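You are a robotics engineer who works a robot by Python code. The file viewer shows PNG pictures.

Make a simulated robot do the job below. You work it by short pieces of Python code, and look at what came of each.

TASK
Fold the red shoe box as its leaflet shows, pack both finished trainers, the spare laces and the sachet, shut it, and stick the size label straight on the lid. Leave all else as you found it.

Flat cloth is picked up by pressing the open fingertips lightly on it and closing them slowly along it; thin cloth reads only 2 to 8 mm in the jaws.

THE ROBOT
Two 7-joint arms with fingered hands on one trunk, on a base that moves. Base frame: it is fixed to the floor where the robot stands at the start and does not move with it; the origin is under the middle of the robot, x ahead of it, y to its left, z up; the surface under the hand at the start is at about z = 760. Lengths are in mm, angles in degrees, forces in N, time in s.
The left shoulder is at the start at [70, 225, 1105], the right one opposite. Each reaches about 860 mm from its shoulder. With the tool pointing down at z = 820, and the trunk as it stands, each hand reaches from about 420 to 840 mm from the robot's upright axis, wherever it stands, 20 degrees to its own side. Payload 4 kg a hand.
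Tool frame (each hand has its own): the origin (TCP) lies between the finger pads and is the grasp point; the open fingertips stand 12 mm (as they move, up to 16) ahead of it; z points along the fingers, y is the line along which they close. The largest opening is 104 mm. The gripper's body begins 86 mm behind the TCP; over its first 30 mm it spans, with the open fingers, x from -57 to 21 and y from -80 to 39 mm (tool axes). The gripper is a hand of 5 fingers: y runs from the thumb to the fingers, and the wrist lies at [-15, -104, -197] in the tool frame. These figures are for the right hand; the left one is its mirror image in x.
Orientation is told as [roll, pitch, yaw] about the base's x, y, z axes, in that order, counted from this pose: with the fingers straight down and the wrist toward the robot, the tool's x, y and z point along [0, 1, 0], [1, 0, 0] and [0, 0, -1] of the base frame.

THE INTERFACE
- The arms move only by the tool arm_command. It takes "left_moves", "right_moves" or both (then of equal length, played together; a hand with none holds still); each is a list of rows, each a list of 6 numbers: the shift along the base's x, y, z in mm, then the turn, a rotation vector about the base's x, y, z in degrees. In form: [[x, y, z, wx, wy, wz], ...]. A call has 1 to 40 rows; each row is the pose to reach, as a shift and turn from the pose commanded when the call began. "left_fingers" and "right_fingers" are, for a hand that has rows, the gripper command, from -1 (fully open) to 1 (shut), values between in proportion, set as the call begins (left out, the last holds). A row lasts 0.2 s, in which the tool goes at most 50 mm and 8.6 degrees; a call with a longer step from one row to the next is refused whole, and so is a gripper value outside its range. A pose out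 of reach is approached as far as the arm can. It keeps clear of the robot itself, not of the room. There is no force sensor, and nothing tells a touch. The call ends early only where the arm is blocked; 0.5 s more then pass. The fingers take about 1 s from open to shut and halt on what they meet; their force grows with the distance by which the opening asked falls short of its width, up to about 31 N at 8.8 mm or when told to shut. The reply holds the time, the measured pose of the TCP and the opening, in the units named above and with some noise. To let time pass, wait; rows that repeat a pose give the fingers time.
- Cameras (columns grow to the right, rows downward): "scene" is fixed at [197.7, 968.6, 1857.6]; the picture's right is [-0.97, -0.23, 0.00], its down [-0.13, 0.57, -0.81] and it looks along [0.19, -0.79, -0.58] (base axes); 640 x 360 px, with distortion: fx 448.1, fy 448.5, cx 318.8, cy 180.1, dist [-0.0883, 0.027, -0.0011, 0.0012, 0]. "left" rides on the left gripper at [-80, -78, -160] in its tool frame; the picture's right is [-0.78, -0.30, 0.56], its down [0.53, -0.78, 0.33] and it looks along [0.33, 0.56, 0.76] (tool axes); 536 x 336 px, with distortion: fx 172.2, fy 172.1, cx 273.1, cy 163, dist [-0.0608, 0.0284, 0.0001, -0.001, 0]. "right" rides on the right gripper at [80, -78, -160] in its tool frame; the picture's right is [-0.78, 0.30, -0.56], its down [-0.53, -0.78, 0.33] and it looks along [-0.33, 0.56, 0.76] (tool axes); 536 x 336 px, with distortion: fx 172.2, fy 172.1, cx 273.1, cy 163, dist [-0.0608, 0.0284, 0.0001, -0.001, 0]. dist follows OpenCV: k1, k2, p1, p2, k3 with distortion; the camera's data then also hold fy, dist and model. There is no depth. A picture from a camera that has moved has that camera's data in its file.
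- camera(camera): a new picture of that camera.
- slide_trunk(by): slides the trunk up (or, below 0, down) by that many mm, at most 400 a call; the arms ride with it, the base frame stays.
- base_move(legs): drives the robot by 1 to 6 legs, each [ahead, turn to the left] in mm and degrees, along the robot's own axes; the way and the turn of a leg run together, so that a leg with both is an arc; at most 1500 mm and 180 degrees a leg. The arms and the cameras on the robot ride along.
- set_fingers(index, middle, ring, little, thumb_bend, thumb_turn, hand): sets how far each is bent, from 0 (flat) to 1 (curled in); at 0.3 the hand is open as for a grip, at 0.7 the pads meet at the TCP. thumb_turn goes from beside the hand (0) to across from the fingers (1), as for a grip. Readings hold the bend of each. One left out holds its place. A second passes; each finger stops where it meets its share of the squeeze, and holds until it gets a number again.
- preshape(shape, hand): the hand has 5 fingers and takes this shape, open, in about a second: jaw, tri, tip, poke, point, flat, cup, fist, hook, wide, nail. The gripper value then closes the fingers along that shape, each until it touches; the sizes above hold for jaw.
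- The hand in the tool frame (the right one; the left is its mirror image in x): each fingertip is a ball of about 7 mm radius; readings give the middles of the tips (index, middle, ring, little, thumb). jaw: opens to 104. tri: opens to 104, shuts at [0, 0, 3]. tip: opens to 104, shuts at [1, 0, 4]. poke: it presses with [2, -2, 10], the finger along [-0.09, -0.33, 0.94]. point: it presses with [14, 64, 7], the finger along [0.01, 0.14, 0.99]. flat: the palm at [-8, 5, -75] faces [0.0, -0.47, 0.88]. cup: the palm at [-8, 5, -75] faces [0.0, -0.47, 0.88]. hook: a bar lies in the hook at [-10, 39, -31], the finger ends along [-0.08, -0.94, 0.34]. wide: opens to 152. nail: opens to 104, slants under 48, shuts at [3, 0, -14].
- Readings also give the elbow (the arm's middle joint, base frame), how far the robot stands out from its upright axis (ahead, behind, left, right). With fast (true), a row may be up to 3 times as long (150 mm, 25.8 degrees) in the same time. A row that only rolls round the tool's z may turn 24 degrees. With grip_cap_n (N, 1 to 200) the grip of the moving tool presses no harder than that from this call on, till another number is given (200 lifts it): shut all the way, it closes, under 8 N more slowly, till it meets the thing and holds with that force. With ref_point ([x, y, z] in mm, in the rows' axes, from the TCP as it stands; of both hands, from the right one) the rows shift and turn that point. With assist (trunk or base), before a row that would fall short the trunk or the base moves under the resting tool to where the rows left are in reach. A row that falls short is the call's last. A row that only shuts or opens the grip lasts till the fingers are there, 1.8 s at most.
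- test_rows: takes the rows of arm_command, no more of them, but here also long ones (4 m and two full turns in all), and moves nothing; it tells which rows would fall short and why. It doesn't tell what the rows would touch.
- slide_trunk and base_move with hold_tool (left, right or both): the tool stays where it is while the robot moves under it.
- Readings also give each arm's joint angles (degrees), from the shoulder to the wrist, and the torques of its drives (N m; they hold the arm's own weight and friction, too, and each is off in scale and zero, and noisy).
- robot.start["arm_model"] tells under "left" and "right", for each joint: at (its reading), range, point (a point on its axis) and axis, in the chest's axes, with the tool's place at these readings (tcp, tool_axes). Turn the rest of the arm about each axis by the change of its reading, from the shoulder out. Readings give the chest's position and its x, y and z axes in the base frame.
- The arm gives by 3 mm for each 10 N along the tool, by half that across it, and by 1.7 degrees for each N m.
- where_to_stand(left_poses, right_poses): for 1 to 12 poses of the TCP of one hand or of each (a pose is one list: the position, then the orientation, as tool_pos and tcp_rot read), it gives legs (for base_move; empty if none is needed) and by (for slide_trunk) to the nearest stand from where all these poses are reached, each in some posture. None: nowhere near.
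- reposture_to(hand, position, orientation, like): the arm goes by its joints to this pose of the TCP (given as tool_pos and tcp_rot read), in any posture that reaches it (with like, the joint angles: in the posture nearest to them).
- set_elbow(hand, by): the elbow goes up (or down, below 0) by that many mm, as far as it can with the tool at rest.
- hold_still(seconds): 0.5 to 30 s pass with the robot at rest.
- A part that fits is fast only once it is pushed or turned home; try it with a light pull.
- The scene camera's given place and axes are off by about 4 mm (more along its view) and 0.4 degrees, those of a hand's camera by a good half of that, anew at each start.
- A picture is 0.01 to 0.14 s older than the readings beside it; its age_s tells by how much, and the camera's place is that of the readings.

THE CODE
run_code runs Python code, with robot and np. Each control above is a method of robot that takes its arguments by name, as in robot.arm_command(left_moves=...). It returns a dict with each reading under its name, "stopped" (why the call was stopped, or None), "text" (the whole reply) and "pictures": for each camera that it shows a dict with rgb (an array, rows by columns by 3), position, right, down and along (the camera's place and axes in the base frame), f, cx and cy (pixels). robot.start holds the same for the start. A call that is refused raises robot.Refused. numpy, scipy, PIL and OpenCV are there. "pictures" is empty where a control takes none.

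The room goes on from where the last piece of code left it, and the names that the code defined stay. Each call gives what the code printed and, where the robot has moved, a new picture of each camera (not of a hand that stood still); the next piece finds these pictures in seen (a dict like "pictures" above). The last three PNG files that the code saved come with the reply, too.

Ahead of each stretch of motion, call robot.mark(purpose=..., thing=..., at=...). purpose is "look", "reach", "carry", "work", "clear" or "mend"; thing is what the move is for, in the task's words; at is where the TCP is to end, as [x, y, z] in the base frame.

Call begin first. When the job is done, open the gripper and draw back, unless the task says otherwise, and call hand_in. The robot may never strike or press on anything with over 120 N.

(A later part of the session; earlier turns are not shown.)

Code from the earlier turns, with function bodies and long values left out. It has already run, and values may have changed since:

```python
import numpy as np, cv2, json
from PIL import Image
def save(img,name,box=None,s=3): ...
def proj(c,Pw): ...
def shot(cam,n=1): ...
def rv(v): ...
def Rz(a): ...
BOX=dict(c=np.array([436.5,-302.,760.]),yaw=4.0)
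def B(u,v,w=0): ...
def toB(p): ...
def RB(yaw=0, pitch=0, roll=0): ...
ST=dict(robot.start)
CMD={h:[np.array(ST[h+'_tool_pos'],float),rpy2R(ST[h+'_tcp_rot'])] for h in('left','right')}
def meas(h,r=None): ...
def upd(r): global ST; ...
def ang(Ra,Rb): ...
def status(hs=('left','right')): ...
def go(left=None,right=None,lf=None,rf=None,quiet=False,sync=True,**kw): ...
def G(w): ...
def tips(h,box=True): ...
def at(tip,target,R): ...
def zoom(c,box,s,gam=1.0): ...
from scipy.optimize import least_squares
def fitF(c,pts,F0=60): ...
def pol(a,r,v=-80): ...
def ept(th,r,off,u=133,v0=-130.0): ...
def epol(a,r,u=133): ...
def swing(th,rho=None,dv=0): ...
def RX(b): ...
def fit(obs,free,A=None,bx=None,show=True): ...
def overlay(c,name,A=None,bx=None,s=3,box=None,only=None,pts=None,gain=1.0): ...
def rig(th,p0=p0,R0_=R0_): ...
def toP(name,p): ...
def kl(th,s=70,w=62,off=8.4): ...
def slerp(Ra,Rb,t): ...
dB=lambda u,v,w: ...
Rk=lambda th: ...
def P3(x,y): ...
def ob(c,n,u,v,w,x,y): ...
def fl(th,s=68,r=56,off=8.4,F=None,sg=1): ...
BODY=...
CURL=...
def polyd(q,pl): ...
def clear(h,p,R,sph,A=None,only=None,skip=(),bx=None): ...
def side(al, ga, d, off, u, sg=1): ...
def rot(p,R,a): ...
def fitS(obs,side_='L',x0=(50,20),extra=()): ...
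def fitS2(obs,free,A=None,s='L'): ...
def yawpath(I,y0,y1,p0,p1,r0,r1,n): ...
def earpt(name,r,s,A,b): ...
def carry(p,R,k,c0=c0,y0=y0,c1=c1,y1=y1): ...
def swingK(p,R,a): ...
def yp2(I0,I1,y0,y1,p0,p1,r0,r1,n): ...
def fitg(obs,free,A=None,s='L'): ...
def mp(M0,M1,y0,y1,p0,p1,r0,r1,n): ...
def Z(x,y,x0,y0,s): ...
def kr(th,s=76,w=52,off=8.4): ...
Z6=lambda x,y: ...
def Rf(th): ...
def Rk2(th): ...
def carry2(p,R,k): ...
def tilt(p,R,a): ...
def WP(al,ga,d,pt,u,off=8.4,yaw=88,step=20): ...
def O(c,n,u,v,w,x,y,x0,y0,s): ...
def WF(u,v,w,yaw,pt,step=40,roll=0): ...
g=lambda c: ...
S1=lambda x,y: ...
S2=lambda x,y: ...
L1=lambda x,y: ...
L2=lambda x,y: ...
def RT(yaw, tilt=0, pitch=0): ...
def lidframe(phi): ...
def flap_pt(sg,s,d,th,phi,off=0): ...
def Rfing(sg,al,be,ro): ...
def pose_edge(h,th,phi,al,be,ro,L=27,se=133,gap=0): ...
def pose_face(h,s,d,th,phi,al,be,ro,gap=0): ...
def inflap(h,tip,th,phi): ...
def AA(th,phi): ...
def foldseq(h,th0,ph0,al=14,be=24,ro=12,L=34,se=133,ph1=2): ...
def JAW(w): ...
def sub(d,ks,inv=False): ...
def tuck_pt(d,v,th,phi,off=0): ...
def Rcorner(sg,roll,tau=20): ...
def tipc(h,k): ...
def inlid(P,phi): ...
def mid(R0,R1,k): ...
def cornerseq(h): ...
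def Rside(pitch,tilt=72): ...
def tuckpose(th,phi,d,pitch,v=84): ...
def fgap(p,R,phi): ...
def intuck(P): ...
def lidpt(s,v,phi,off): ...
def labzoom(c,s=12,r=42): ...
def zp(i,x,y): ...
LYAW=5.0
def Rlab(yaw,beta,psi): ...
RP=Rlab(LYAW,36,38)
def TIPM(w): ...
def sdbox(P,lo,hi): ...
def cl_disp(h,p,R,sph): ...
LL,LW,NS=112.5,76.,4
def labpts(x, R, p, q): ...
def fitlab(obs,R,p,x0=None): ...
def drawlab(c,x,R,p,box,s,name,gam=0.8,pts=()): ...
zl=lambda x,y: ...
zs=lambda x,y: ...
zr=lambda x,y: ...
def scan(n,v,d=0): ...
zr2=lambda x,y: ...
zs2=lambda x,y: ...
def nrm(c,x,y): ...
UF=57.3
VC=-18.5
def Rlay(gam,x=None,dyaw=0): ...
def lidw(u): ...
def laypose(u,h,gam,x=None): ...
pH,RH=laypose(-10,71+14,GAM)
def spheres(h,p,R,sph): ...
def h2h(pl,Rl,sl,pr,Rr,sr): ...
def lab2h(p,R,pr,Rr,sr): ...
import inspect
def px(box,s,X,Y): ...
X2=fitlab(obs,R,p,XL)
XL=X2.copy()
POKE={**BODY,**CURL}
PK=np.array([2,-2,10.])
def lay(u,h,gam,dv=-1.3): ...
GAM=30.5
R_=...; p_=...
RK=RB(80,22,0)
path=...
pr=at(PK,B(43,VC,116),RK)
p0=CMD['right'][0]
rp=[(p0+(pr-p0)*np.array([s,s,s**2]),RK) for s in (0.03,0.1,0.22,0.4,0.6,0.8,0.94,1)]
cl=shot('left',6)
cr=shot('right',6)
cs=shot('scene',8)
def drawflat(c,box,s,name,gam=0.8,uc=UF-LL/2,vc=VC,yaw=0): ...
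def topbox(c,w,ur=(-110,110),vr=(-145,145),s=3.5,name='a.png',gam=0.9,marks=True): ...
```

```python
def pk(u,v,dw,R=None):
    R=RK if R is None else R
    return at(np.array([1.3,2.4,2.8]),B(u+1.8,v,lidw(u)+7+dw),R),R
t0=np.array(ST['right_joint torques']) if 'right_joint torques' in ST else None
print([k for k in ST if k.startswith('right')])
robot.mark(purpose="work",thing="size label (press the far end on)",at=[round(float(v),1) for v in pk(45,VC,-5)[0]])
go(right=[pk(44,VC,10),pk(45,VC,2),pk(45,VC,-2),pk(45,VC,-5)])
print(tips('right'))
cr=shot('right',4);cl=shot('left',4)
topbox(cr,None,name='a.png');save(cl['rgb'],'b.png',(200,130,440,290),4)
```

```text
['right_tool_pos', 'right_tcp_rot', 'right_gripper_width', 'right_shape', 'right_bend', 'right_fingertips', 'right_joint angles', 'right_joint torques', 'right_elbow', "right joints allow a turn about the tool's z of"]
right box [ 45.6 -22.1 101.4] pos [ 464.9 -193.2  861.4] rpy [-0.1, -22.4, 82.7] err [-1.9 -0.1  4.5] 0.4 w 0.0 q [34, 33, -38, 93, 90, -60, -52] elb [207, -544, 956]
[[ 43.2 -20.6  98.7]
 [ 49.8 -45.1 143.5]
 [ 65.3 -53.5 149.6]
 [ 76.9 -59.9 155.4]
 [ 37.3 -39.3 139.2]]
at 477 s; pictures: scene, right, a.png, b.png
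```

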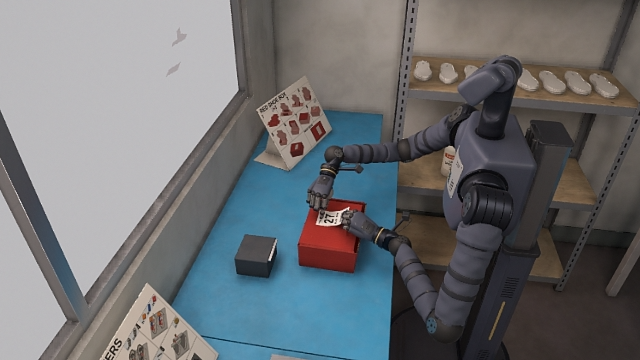

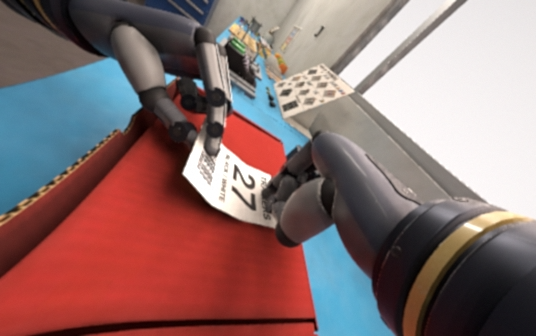

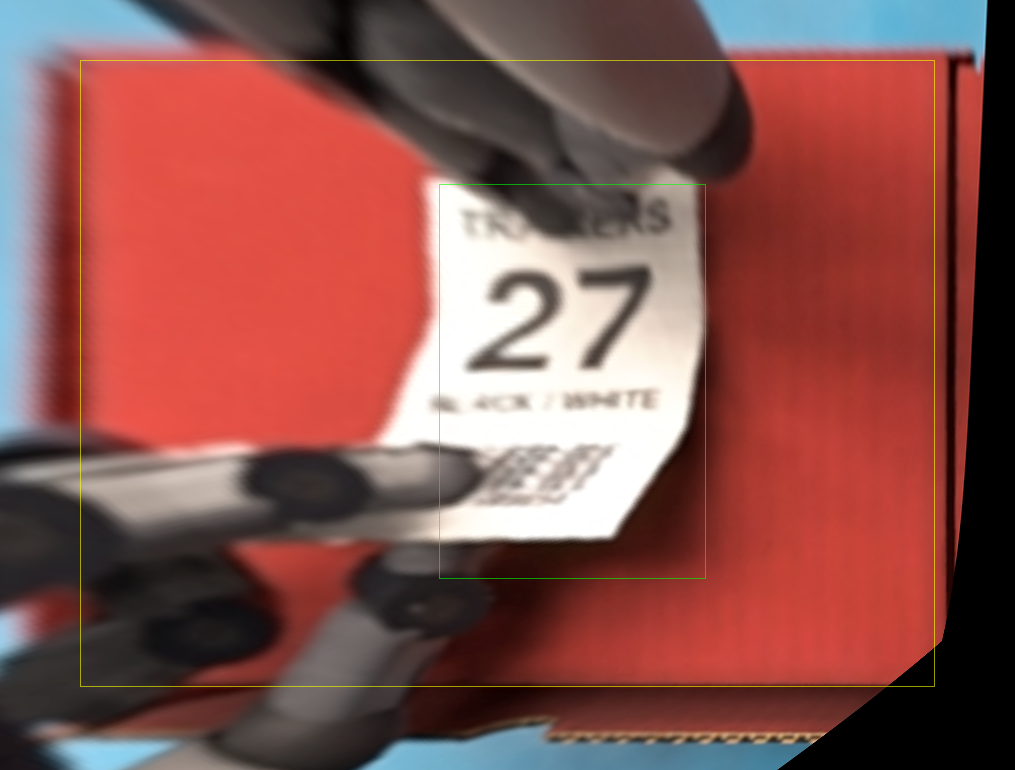

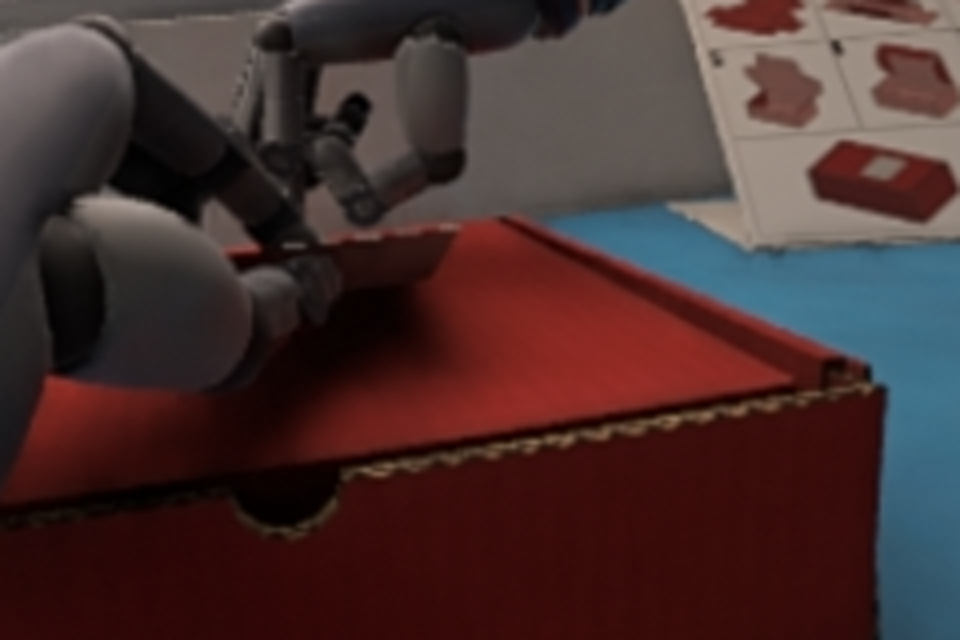

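```python
p0,R0=CMD['left']
lp=[(p0+dB(*d),R0) for d in [(-0.5,0,1.5),(-3,0,4),(-12,2,10),(-27,6,16),(-45,12,18)]]
for p_,R_ in lp: print(clear('left',p_,R_,TIPM(14)))
robot.mark(purpose="clear",thing="size label",at=[round(float(v),1) for v in lp[-1][0]])
go(left=lp,lf=G(14))
cl=shot('left',6);cr=shot('right',6);cs=shot('scene',8)
topbox(cr,None,name='a.png');save(cl['rgb'],'b.png',(200,130,440,290),4);topbox(cs,None,name='c.png')
```

```text
(8, 'tt', 'lid')
(11, 'tt', 'lid')
(17, 'tt', 'lid')
(23, 'tt', 'lid')
(25, 'tt', 'F')
left box [-82.9  -3.5 135.5] pos [ 335.7 -180.7  895.5] rpy [-48.0, -49.3, 16.7] err [ 0.4  1.9 -0.6] 0.5 w 15.4 q [4, 29, -67, 122, 102, 46, -63] elb [11, 209, 884]
at 478 s; pictures: scene, left, a.png, b.png, c.png
```

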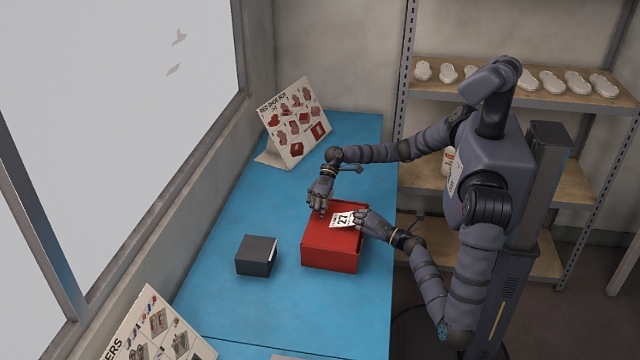

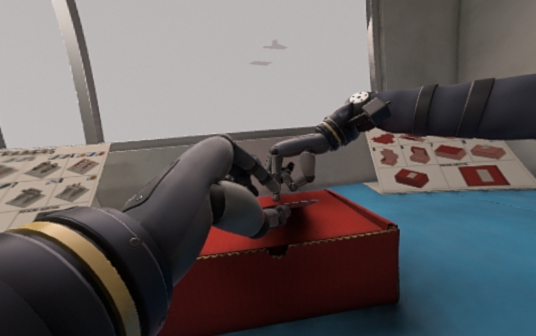

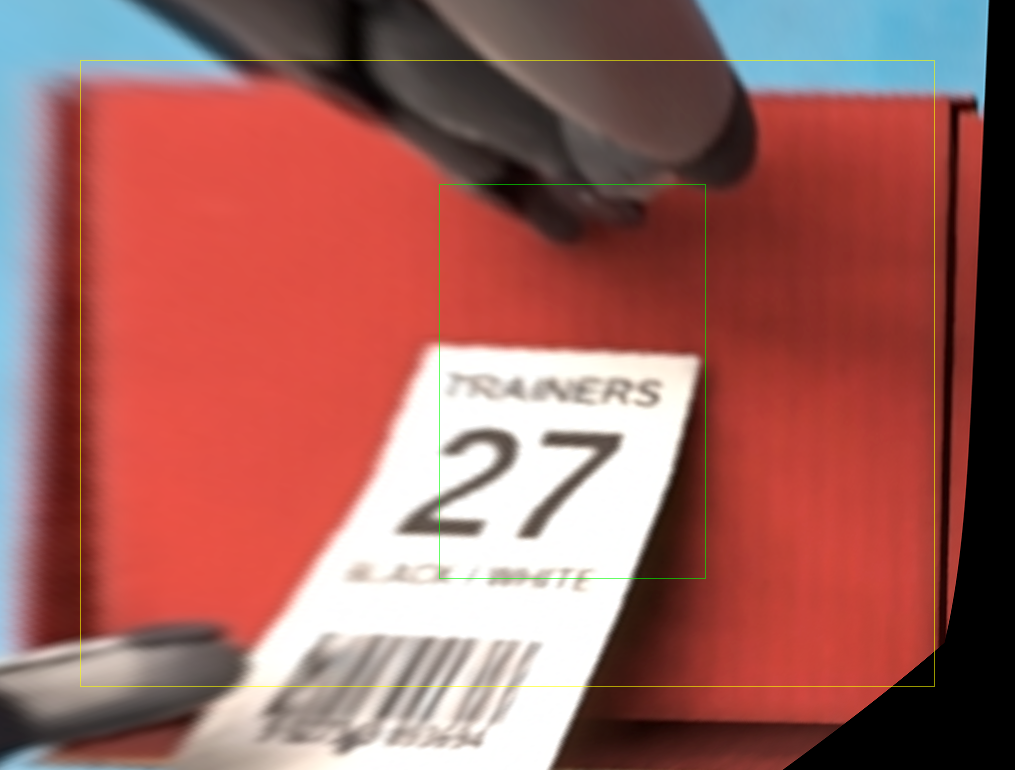

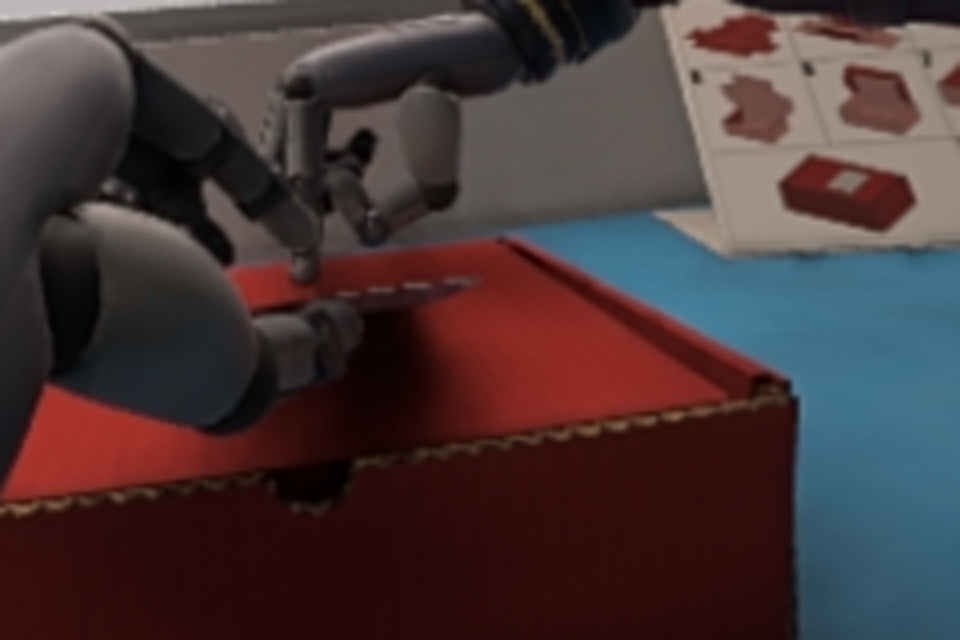

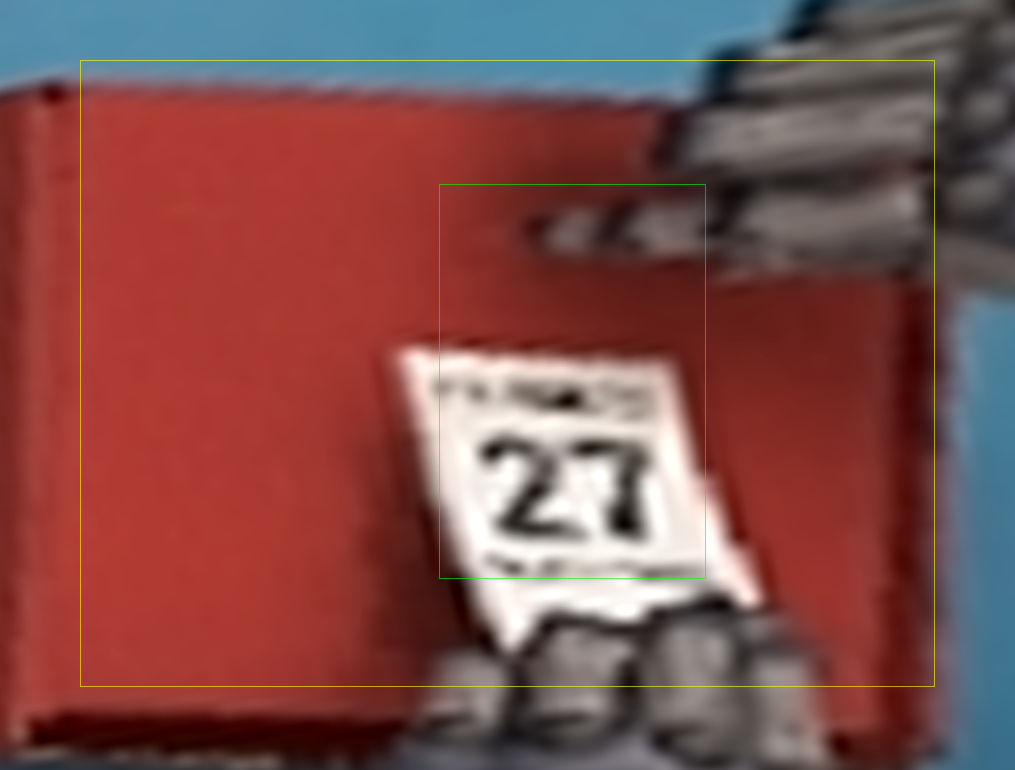

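```python
cl=shot('left',12);cr=shot('right',12);cs=shot('scene',12)
Image.fromarray(zoom(cl,(235,170,335,240),10,0.6)).save('a.png')
Image.fromarray(zoom(cr,(110,90,290,260),5,0.9)).save('b.png')
Image.fromarray(zoom(cs,(310,195,380,245),14,0.9)).save('c.png')
upd(robot.camera(camera='left')) if False else None
status();print(tips('left'),tips('right'));print(ST['left_fingertips'],ST['left_bend'],ST['left_joint torques'],ST['right_joint torques'])
```

```text
left box [-82.9  -3.5 135.5] pos [ 335.7 -180.7  895.5] rpy [-48.0, -49.3, 16.7] err [ 0.4  1.9 -0.6] 0.5 w 15.4 q [4, 29, -67, 122, 102, 46, -63] elb [11, 209, 884]
right box [ 45.8 -22.6 100.4] pos [ 465.2 -193.7  860.4] rpy [0.0, -22.4, 82.7] err [-1.7 -0.6  3.5] 0.4 w 0.0 q [34, 33, -38, 93, 90, -60, -52] elb [208, -543, 955]
[[ -71.2   -4.3  144.3]
 [-114.6   32.8  150.2]
 [-115.9   49.2  144. ]
 [-116.7   62.6  139.4]
 [ -92.3   -8.2  120.6]] [[ 44.9 -19.8  97.9]
 [ 50.1 -45.6 142.5]
 [ 65.7 -54.  148.5]
 [ 77.3 -60.4 154.4]
 [ 37.6 -39.8 138.2]]
[[-0.4, 14.0, 4.5], [9.2, -3.2, -49.5], [24.6, -6.1, -57.4], [37.0, -8.0, -64.0], [-0.1, -18.0, 3.0]] [0.64, 0.95, 0.96, 0.98, 0.63, 1.0] [5.16, -0.68, 2.28, 6.31, -0.8, -0.12, -0.01] [10.66, 3.5, 5.66, 3.07, 0.0, 0.14, -0.05]
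at 478 s; pictures: a.png, b.png, c.png
```

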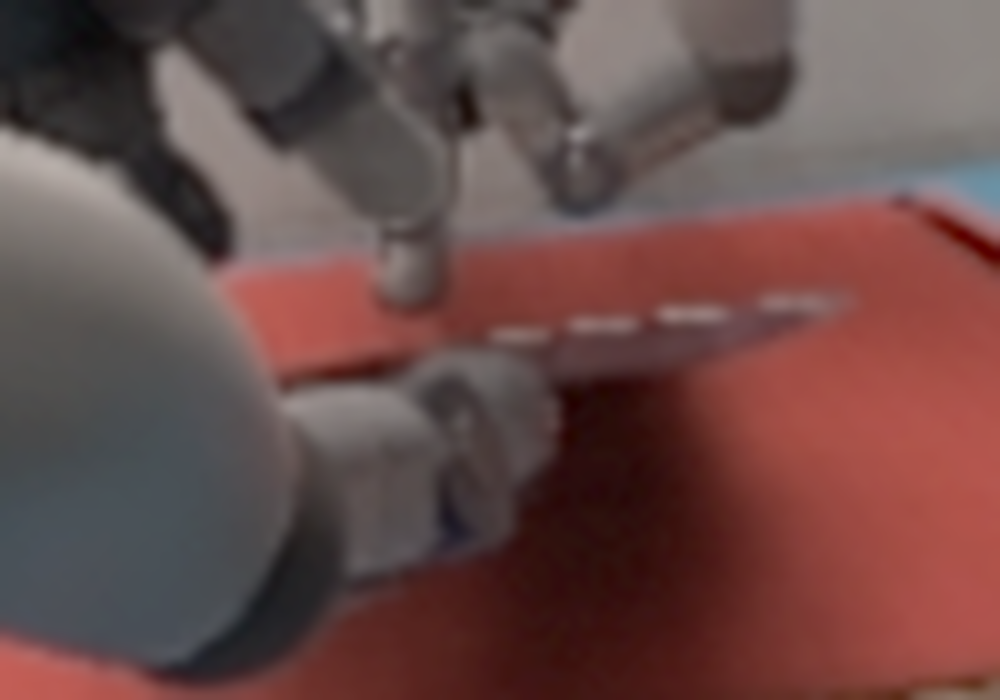

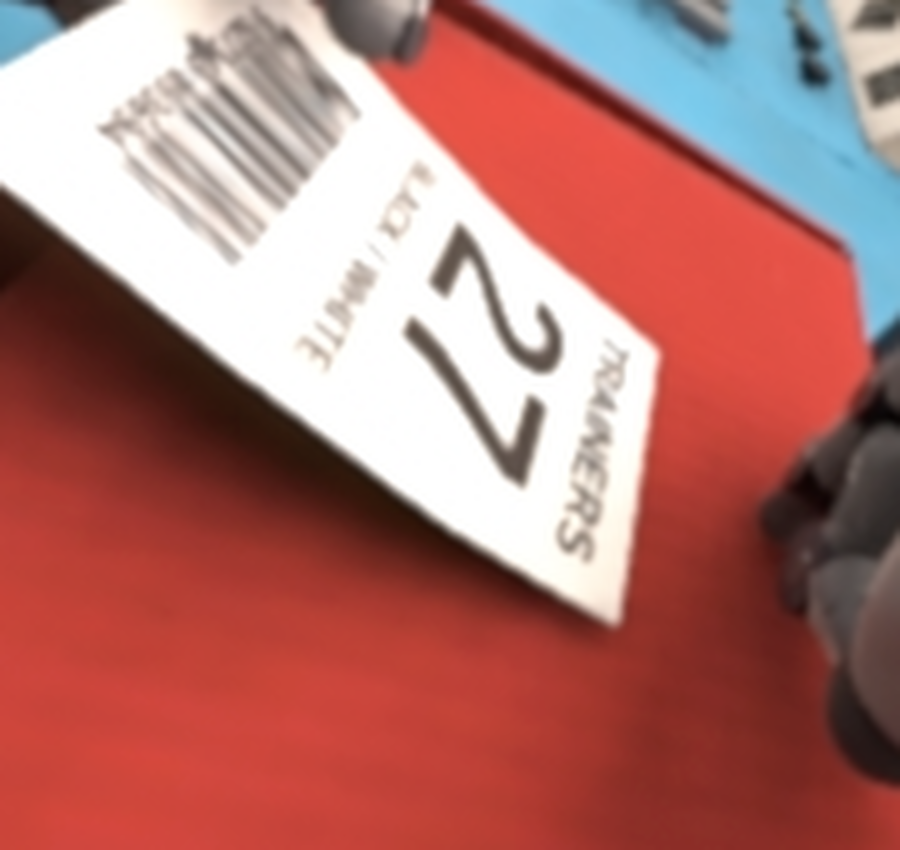

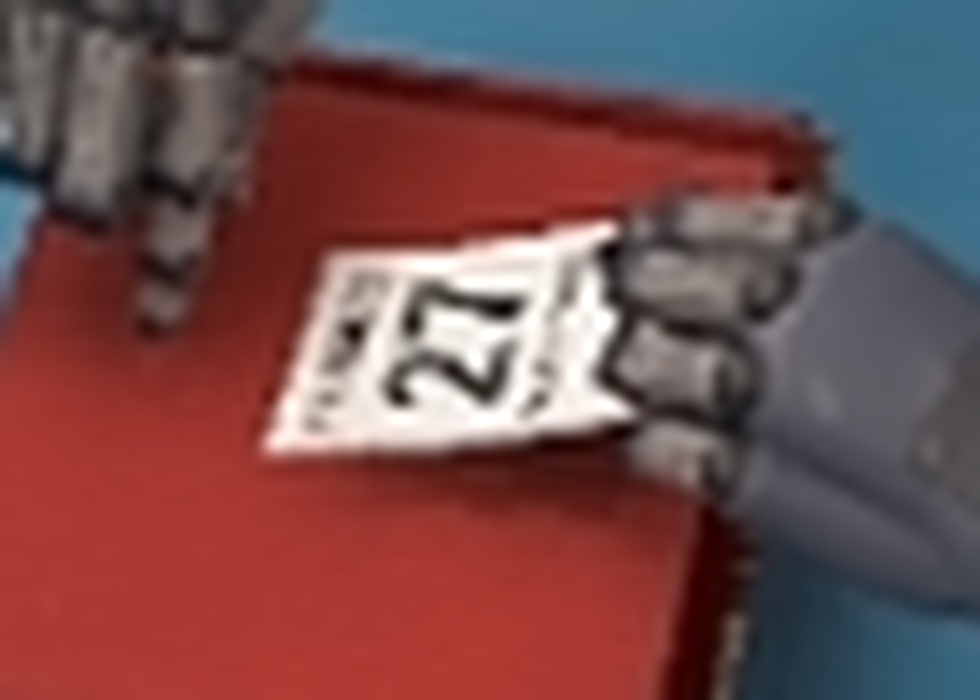

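```python
Image.fromarray(zoom(cr,(60,40,260,230),5,1.0)).save('a.png')
Image.fromarray(zoom(cr,(0,60,340,336),3,0.9)).save('b.png')
Image.fromarray(zoom(cl,(170,170,420,336),4,0.6)).save('c.png')
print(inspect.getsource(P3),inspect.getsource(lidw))
```

```text
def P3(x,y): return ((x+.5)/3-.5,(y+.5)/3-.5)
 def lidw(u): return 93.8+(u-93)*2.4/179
at 478 s; pictures: a.png, b.png, c.png
```

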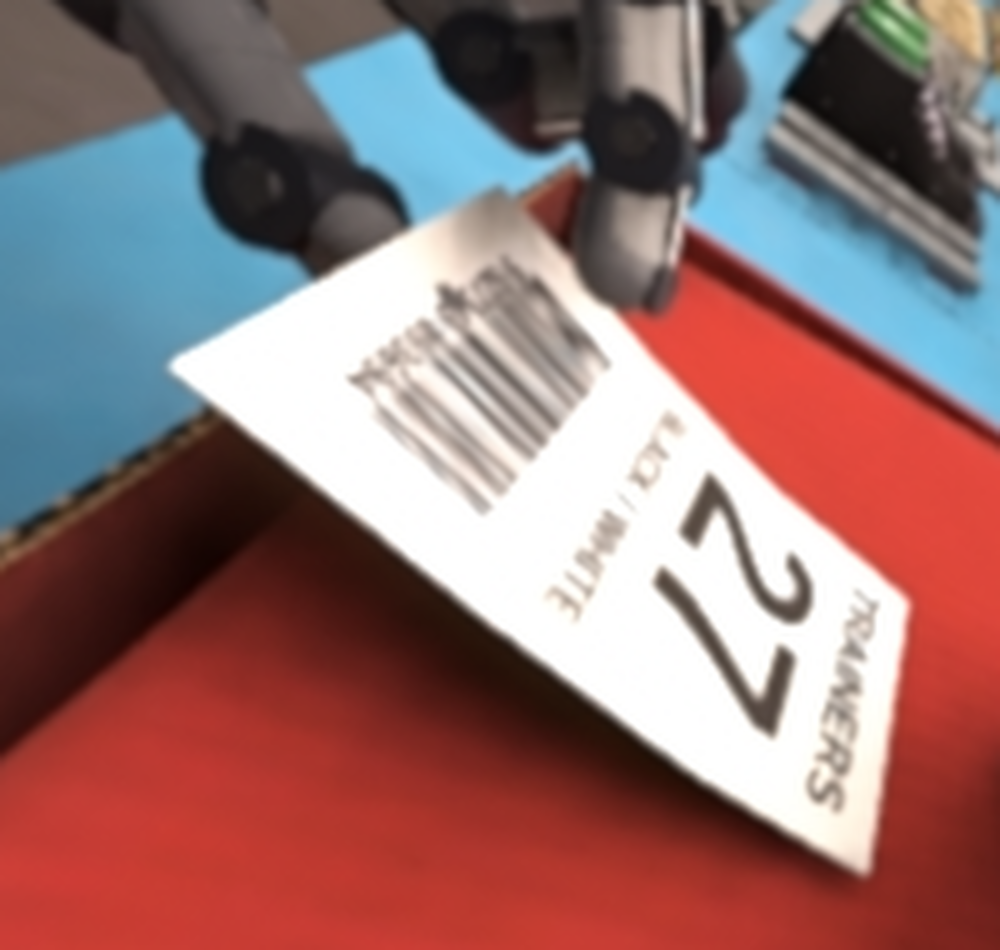

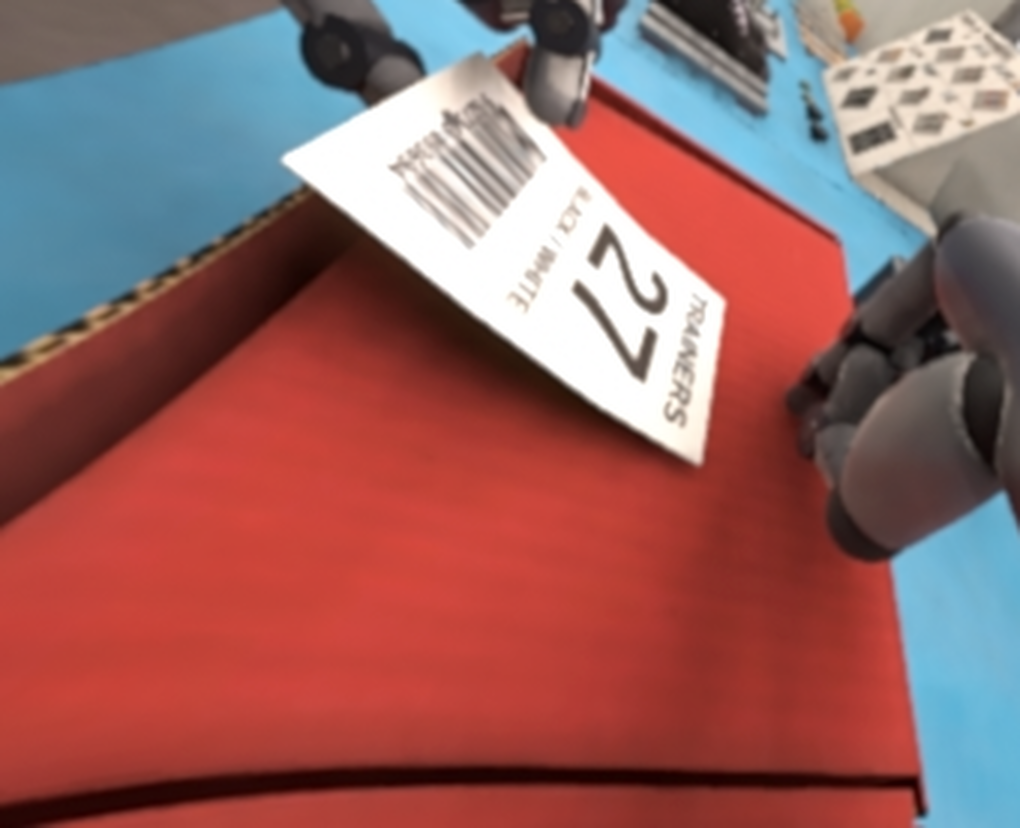

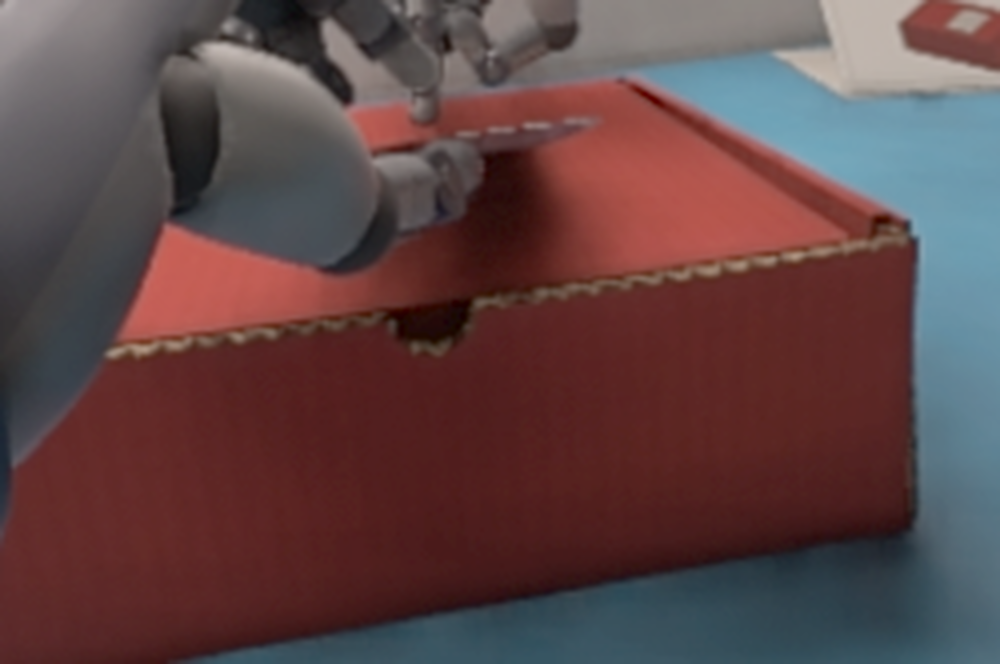

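```python
def flpts(x,q):
    # x: far-edge centre base xyz, yaw, roll, 4 strip slopes (far->near, rising toward near end); q: (a from near end,b)
    Rl=Rz(x[3])@rv([x[4],0,0]);out=[];sl=LL/4
    for a,b in q:
        rest=LL-a;P=np.array([0,b,0.])
        for i in range(4):
            l=min(rest,sl) if i<3 else rest;an=np.radians(x[5+i]);P=P+l*np.array([-np.cos(an),0,np.sin(an)]);rest-=l
        out.append(x[:3]+Rl@P)
    return np.array(out)
def fitfree(obs,x0,wsm=0.15):
    def f(x):
        o=[]
        for c,a,b,px_,py_ in obs:
            if np.ndim(a)==0 and np.ndim(b)==0: o+=list(proj(c,flpts(x,[(a,b)])[0])-[px_,py_])
            else:
                q=list(zip(np.linspace(*np.broadcast_to(a,2),41),np.linspace(*np.broadcast_to(b,2),41)));uv=proj(c,flpts(x,q))
                d=uv[1:]-uv[:-1];t=np.clip(((np.array([px_,py_])-uv[:-1])*d).sum(1)/(d*d).sum(1),0,1);e=np.array([px_,py_])-uv[:-1]-t[:,None]*d;i=np.argmin((e*e).sum(1));o.append((d[i,0]*e[i,1]-d[i,1]*e[i,0])/np.linalg.norm(d[i]))
        return np.r_[o,np.diff(x[5:])*wsm]
    s=least_squares(f,x0);print('x',s.x.round(1),'res',s.fun.round(1));return s.x
h=LW/2;b1=(60,40)
obs=[(cr,0,-h)+px(b1,5,170,368),(cr,0,h)+px(b1,5,500,186),(cr,LL,-h)+px(b1,5,870,877),(cr,LL,h)+px(b1,5,908,603),
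(cr,(0,LL),-h)+px(b1,5,350,513),(cr,(0,LL),-h)+px(b1,5,560,678),(cr,(0,LL),-h)+px(b1,5,710,788),(cr,(0,LL),h)+px(b1,5,660,365),(cr,(0,LL),h)+px(b1,5,780,495),
(cl,0,-h)+px((235,170),10,858,296),(cl,0,(-h,h))+px((235,170),10,520,334),(cl,0,(-h,h))+px((235,170),10,290,376)]
xf=fitfree(obs,np.r_[B(11,-16,93),2,0,10,20,20,20.])
print(toB(flpts(xf,[(0,-h),(0,h),(LL,-h),(LL,h),(14,0)])).round(1))
# box
bo=[(cr,'lid',183,-122,-1.4)+px((0,60),3,916,776),(cr,'R',92,-225,-1.4)+px((0,60),3,926,812),(cr,'L',92,225,-1.4)+px((0,60),3,838,240),
(cr,'lid',(362,-122,362,122),None,-1.4)+px((0,60),3,0,527),(cr,'lid',(362,-122,362,122),None,-1.4)+px((0,60),3,330,266),
(cr,'lid',(183,-122,362,-122),None,-1.4)+px((0,60),3,500,783),(cr,'lid',(183,-122,362,-122),None,-1.4)+px((0,60),3,100,812),
(cr,'lid',(183,-122,183,122),None,-1.4)+px((0,60),3,895,590),
(cr,'F',(-183,-130,-183,130),None,0)+px((0,60),3,0,372),(cr,'F',(-183,-130,-183,130),None,0)+px((0,60),3,290,203),(cr,'F',-183,130.5,0)+px((0,60),3,524,43),
(cl,'F',-183,-130.5,-1.4)+px((170,170),4,914,234),(cl,'F',-92,-130.5,-1.4)+px((170,170),4,912,528),(cl,'F',(-183,-130,-183,130),None,0)+px((170,170),4,110,353),(cl,'F',(-92,-130,-92,130),None,-1.4)+px((170,170),4,200,657),
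(cl,'lid',183,-122,-1.4)+px((170,170),4,618,80)]
A1,b2=fit(bo,['u','v','yaw','F','lid'])
```

```text
x [ 427.8 -190.   853.8   -0.9   -1.1   10.5   17.9   22.2   22.7] res [-0.8  0.5  1.1  1.9 -1.4 -1.5  0.  -0.   0.2  0.3  1.  -0.6 -0.1  0.8
 -0.6  0.1 -1.3  1.1  0.7  0.1]
[[-99.9 -47.6 129.7]
 [-95.1  28.2 128.2]
 [  6.3 -55.   94.5]
 [ 11.   20.8  93. ]
 [-84.6 -10.6 123.6]]
{'u': -10.9, 'v': -0.7, 'yaw': -0.6, 'F': 86.6, 'lid': 94.2} c [ 407.5 -174.5  760. ] yaw 2.1 res [ 1.  -4.8 -1.1  7.8 -1.5 -2.9 -1.6 -0.4 -4.1 -3.   0.7 -1.5 -0.1 -1.1
 -2.1  2.4 -2.   0.9 -1.6 -1.9  0.4 -1.  -2.2]
at 478 s; pictures: none, as the robot has not moved
```

```python
p0,R0=CMD['left']
ay=R0[:,1]
pg=p0-ay*6+dB(1.5,0,0)
robot.mark(purpose="mend",thing="size label (pinch it again)",at=[round(float(v),1) for v in pg])
go(left=[(p0-ay*3+dB(0.7,0,0),R0),(pg,R0),(pg,R0)],lf=1,grip_cap_n=4)
print(ST['left_fingertips'],ST['left_bend'],ST['time'] if 'time' in ST else ST.keys())
pr=pk(40,VC-12,30)
robot.mark(purpose="mend",thing="size label (finger out of its way)",at=[round(float(v),1) for v in pr[0]])
go(right=[pk(45,VC,6),pr])
print(ST['left_fingertips'],ST['left_gripper_width'])
cl=shot('left',10);cr=shot('right',10);cs=shot('scene',10)
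Image.fromarray(zoom(cr,(70,80,270,270),5,1.0)).save('a.png')
Image.fromarray(zoom(cl,(235,170,335,240),10,0.6)).save('b.png')
topbox(cr,None,name='c.png');
```

```text
left box [-85.   -5.7 129.8] pos [ 333.7 -183.   889.8] rpy [-48.1, -49.3, 16.5] err [ 0.6  0.7 -1.8] 0.2 w 6.5 q [4, 29, -67, 121, 100, 46, -62] elb [7, 203, 884]
[[-2.0, 2.3, 3.6], [9.2, -3.2, -49.5], [24.2, -7.0, -58.4], [35.4, -8.3, -63.7], [-0.7, -12.2, 1.7]] [0.71, 0.95, 0.97, 0.98, 0.65, 1.0] dict_keys(['stopped', 'text', 'time_s', 'left_tool_pos', 'left_tcp_rot', 'left_gripper_width', 'left_shape', 'left_bend', 'left_fingertips', 'left_joint angles', 'left_joint torques', 'left_elbow', 'right_tool_pos', 'right_tcp_rot', 'right_gripper_width', 'right_shape', 'right_bend', 'right_fingertips', 'right_joint angles', 'right_joint torques', 'right_elbow', 'trunk travel left (down, up)', 'robot x, y, heading', 'stands out', 'chest position', 'chest axes', 'pictures', 'arm_model', "right joints allow a turn about the tool's z of", "left joints allow a turn about the tool's z of", 'taken'])
right box [ 38.7 -33.6 131.8] pos [ 458.6 -205.   891.8] rpy [-0.1, -22.1, 82.7] err [-3.8  0.4  0. ] 0.1 w 0.0 q [35, 36, -37, 98, 91, -62, -48] elb [210, -560, 967]
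[[-2.0, 2.3, 3.6], [9.1, -1.9, -54.1], [24.9, -5.8, -61.5], [35.8, -6.6, -66.7], [0.4, -10.5, 1.8]] 1.6
at 480 s; pictures: scene, right, left, a.png, b.png, c.png
```

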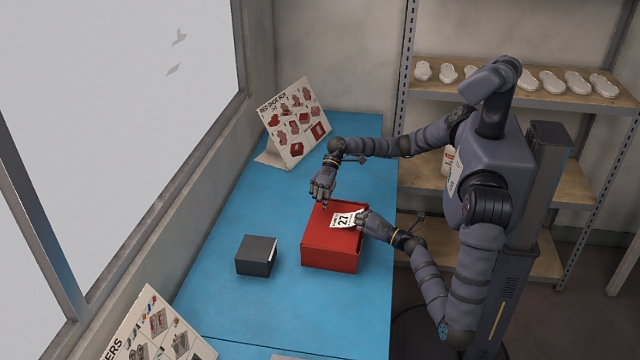

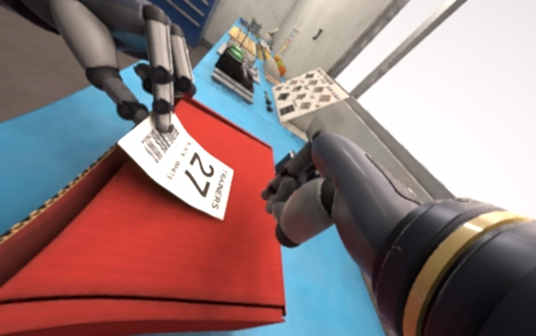

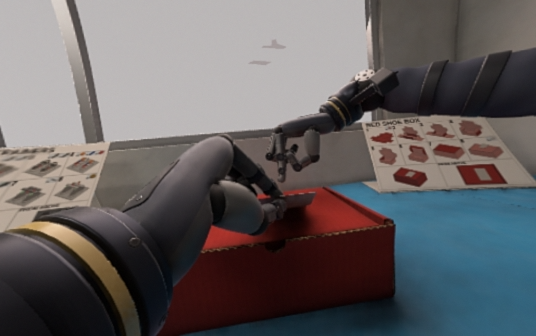

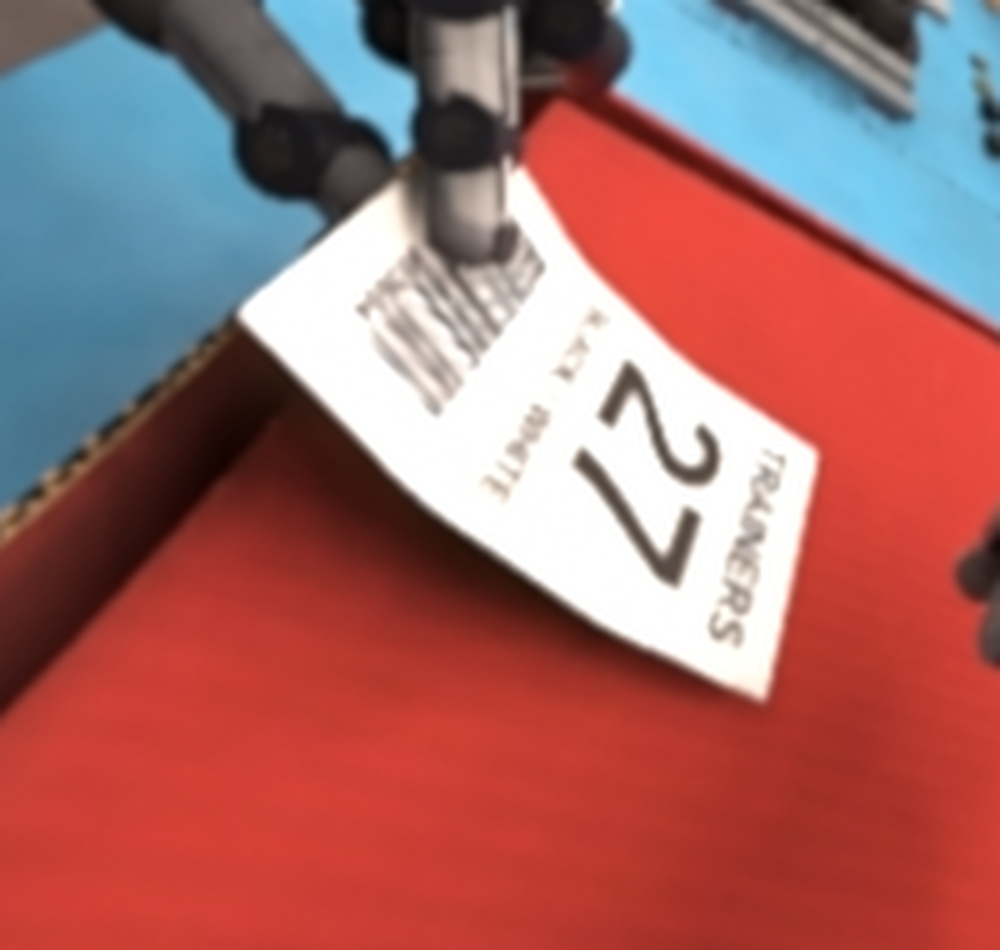

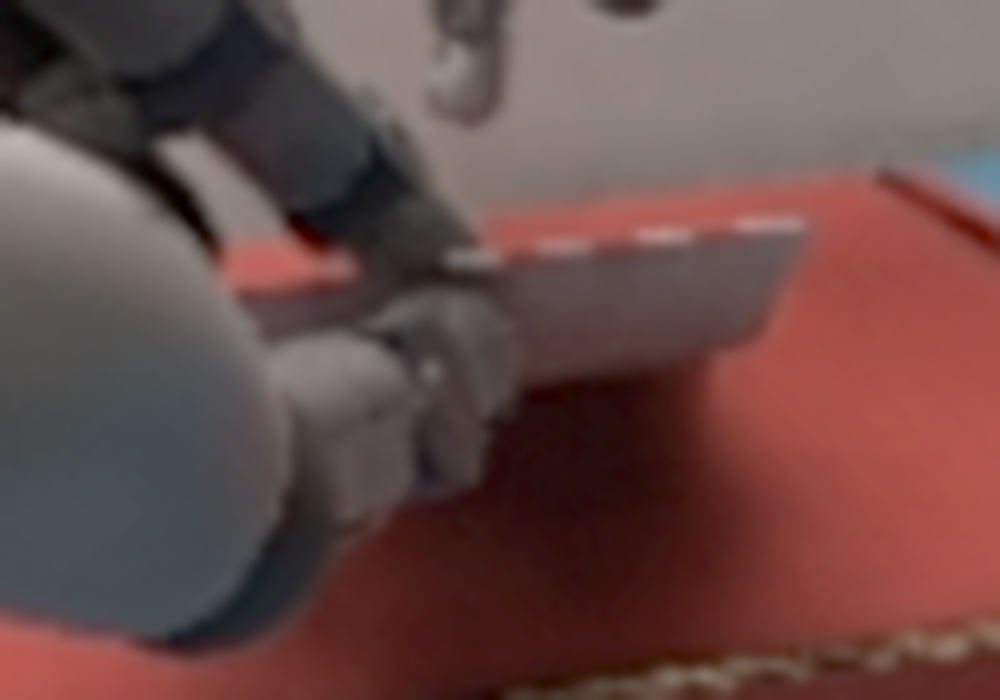

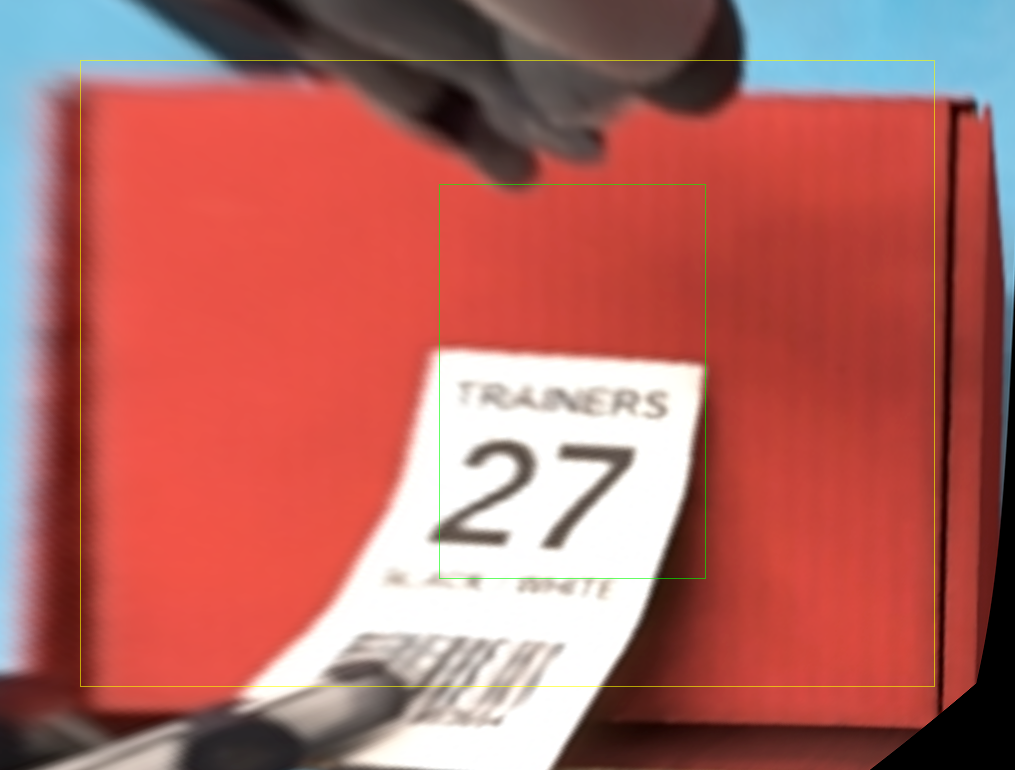

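```python
BOX_old=dict(BOX)
BOX['c']=B(-11.1,-0.7,0);BOX['yaw']=BOX['yaw']-1.0
print(BOX)
PIN=np.array([-0.8,-4.1,2.7])
def labpts(x,R,p,q):
    Rl=R@RP.T@Rz(LYAW)@rv([0,36,0])@rv(x[:3]);o=p+R@PIN;out=[];sl=LL/NS
    for a,b in q:
        P=np.array([-x[3],b-x[4],0.]);an=0;rest=a
        for i in range(NS):
            l=min(rest,sl) if i<NS-1 else rest;P=P+l*np.array([np.cos(np.radians(an)),0,-np.sin(np.radians(an))]);rest-=l
            if i<NS-1: an+=x[5+i]
        out.append(o+Rl@P)
    return np.array(out)
def fitlab(obs,R,p,x0=None,bend=(8,3,1)):
    def f(x):
        o=[]
        for c,a,b,px_,py_ in obs:
            if np.ndim(a)==0 and np.ndim(b)==0: o+=list(proj(c,labpts(x,R,p,[(a,b)])[0])-[px_,py_])
            else:
                q=list(zip(np.linspace(*np.broadcast_to(a,2),41),np.linspace(*np.broadcast_to(b,2),41)));uv=proj(c,labpts(x,R,p,q))
                d=uv[1:]-uv[:-1];t=np.clip(((np.array([px_,py_])-uv[:-1])*d).sum(1)/(d*d).sum(1),0,1);e=np.array([px_,py_])-uv[:-1]-t[:,None]*d;i=np.argmin((e*e).sum(1));o.append((d[i,0]*e[i,1]-d[i,1]*e[i,0])/np.linalg.norm(d[i]))
        return np.r_[o,(x[3]-12)/6,x[4]/8,(x[5:]-bend)/8]
    s=least_squares(f,x0 if x0 is not None else np.r_[0,0,0,14,0,8,3,1.]);print('x',s.x.round(1),'res',s.fun.round(1));return s.x
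p,R=meas('left');b1=(70,80);b2_=(235,170);h=LW/2
obs=[(cr,0,-h)+px(b1,5,238,315),(cr,LL,-h)+px(b1,5,766,702),(cr,LL,h)+px(b1,5,818,452),
(cr,0,(-h,h))+px(b1,5,400,178),(cr,(0,LL),-h)+px(b1,5,420,505),(cr,(0,LL),-h)+px(b1,5,600,628),(cr,(0,LL),h)+px(b1,5,527,170),(cr,(0,LL),h)+px(b1,5,590,268),(cr,(0,LL),h)+px(b1,5,700,368),
(cl,0,-h)+px(b2_,10,812,220),(cl,0,(-h,h))+px(b2_,10,480,258),(cl,0,(-h,h))+px(b2_,10,260,292),(cl,LL/4,-h)+px(b2_,10,760,340)]
X3=fitlab(obs,R,p,XL,bend=(-8,-8,-5))
c4=toB(labpts(X3,R,p,[(0,-h),(0,h),(LL,-h),(LL,h)]));print(c4.round(1),toB(p+R@PIN))
e=c4[3]-c4[2];print('far edge yaw',np.degrees(np.arctan2(-e[0],e[1])),'tilt',np.degrees(np.arctan2(e[2],e[1])))
drawlab(cr,X3,R,p,(70,80,270,270),5,'a.png',gam=1.0);topbox(cr,None,name='b.png');topbox(cs,None,name='c.png');
```

```text
{'c': array([ 407.28066624, -174.51743546,  760.        ]), 'yaw': np.float64(1.706235988383038)}
x [ 12.7  -1.3  -4.7  11.1   0.8  -9.4 -16.1  -9.5] res [ 0.6 -0.  -1.6 -0.9  1.   0.2 -2.3  1.4  0.9  0.6  1.  -0.7  1.6 -0.
 -0.7 -2.2  2.7 -2.2 -0.2  0.1 -0.2 -1.  -0.6]
[[-86.3 -47.6 132.7]
 [-80.3  28.2 133.2]
 [ 15.6 -55.5  93.9]
 [ 21.6  20.3  94.4]] [-74.55984383  -9.50520601 126.10411085]
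far edge yaw -4.581939487600495 tilt 0.3615467913120465
at 480 s; pictures: a.png, b.png, c.png
```

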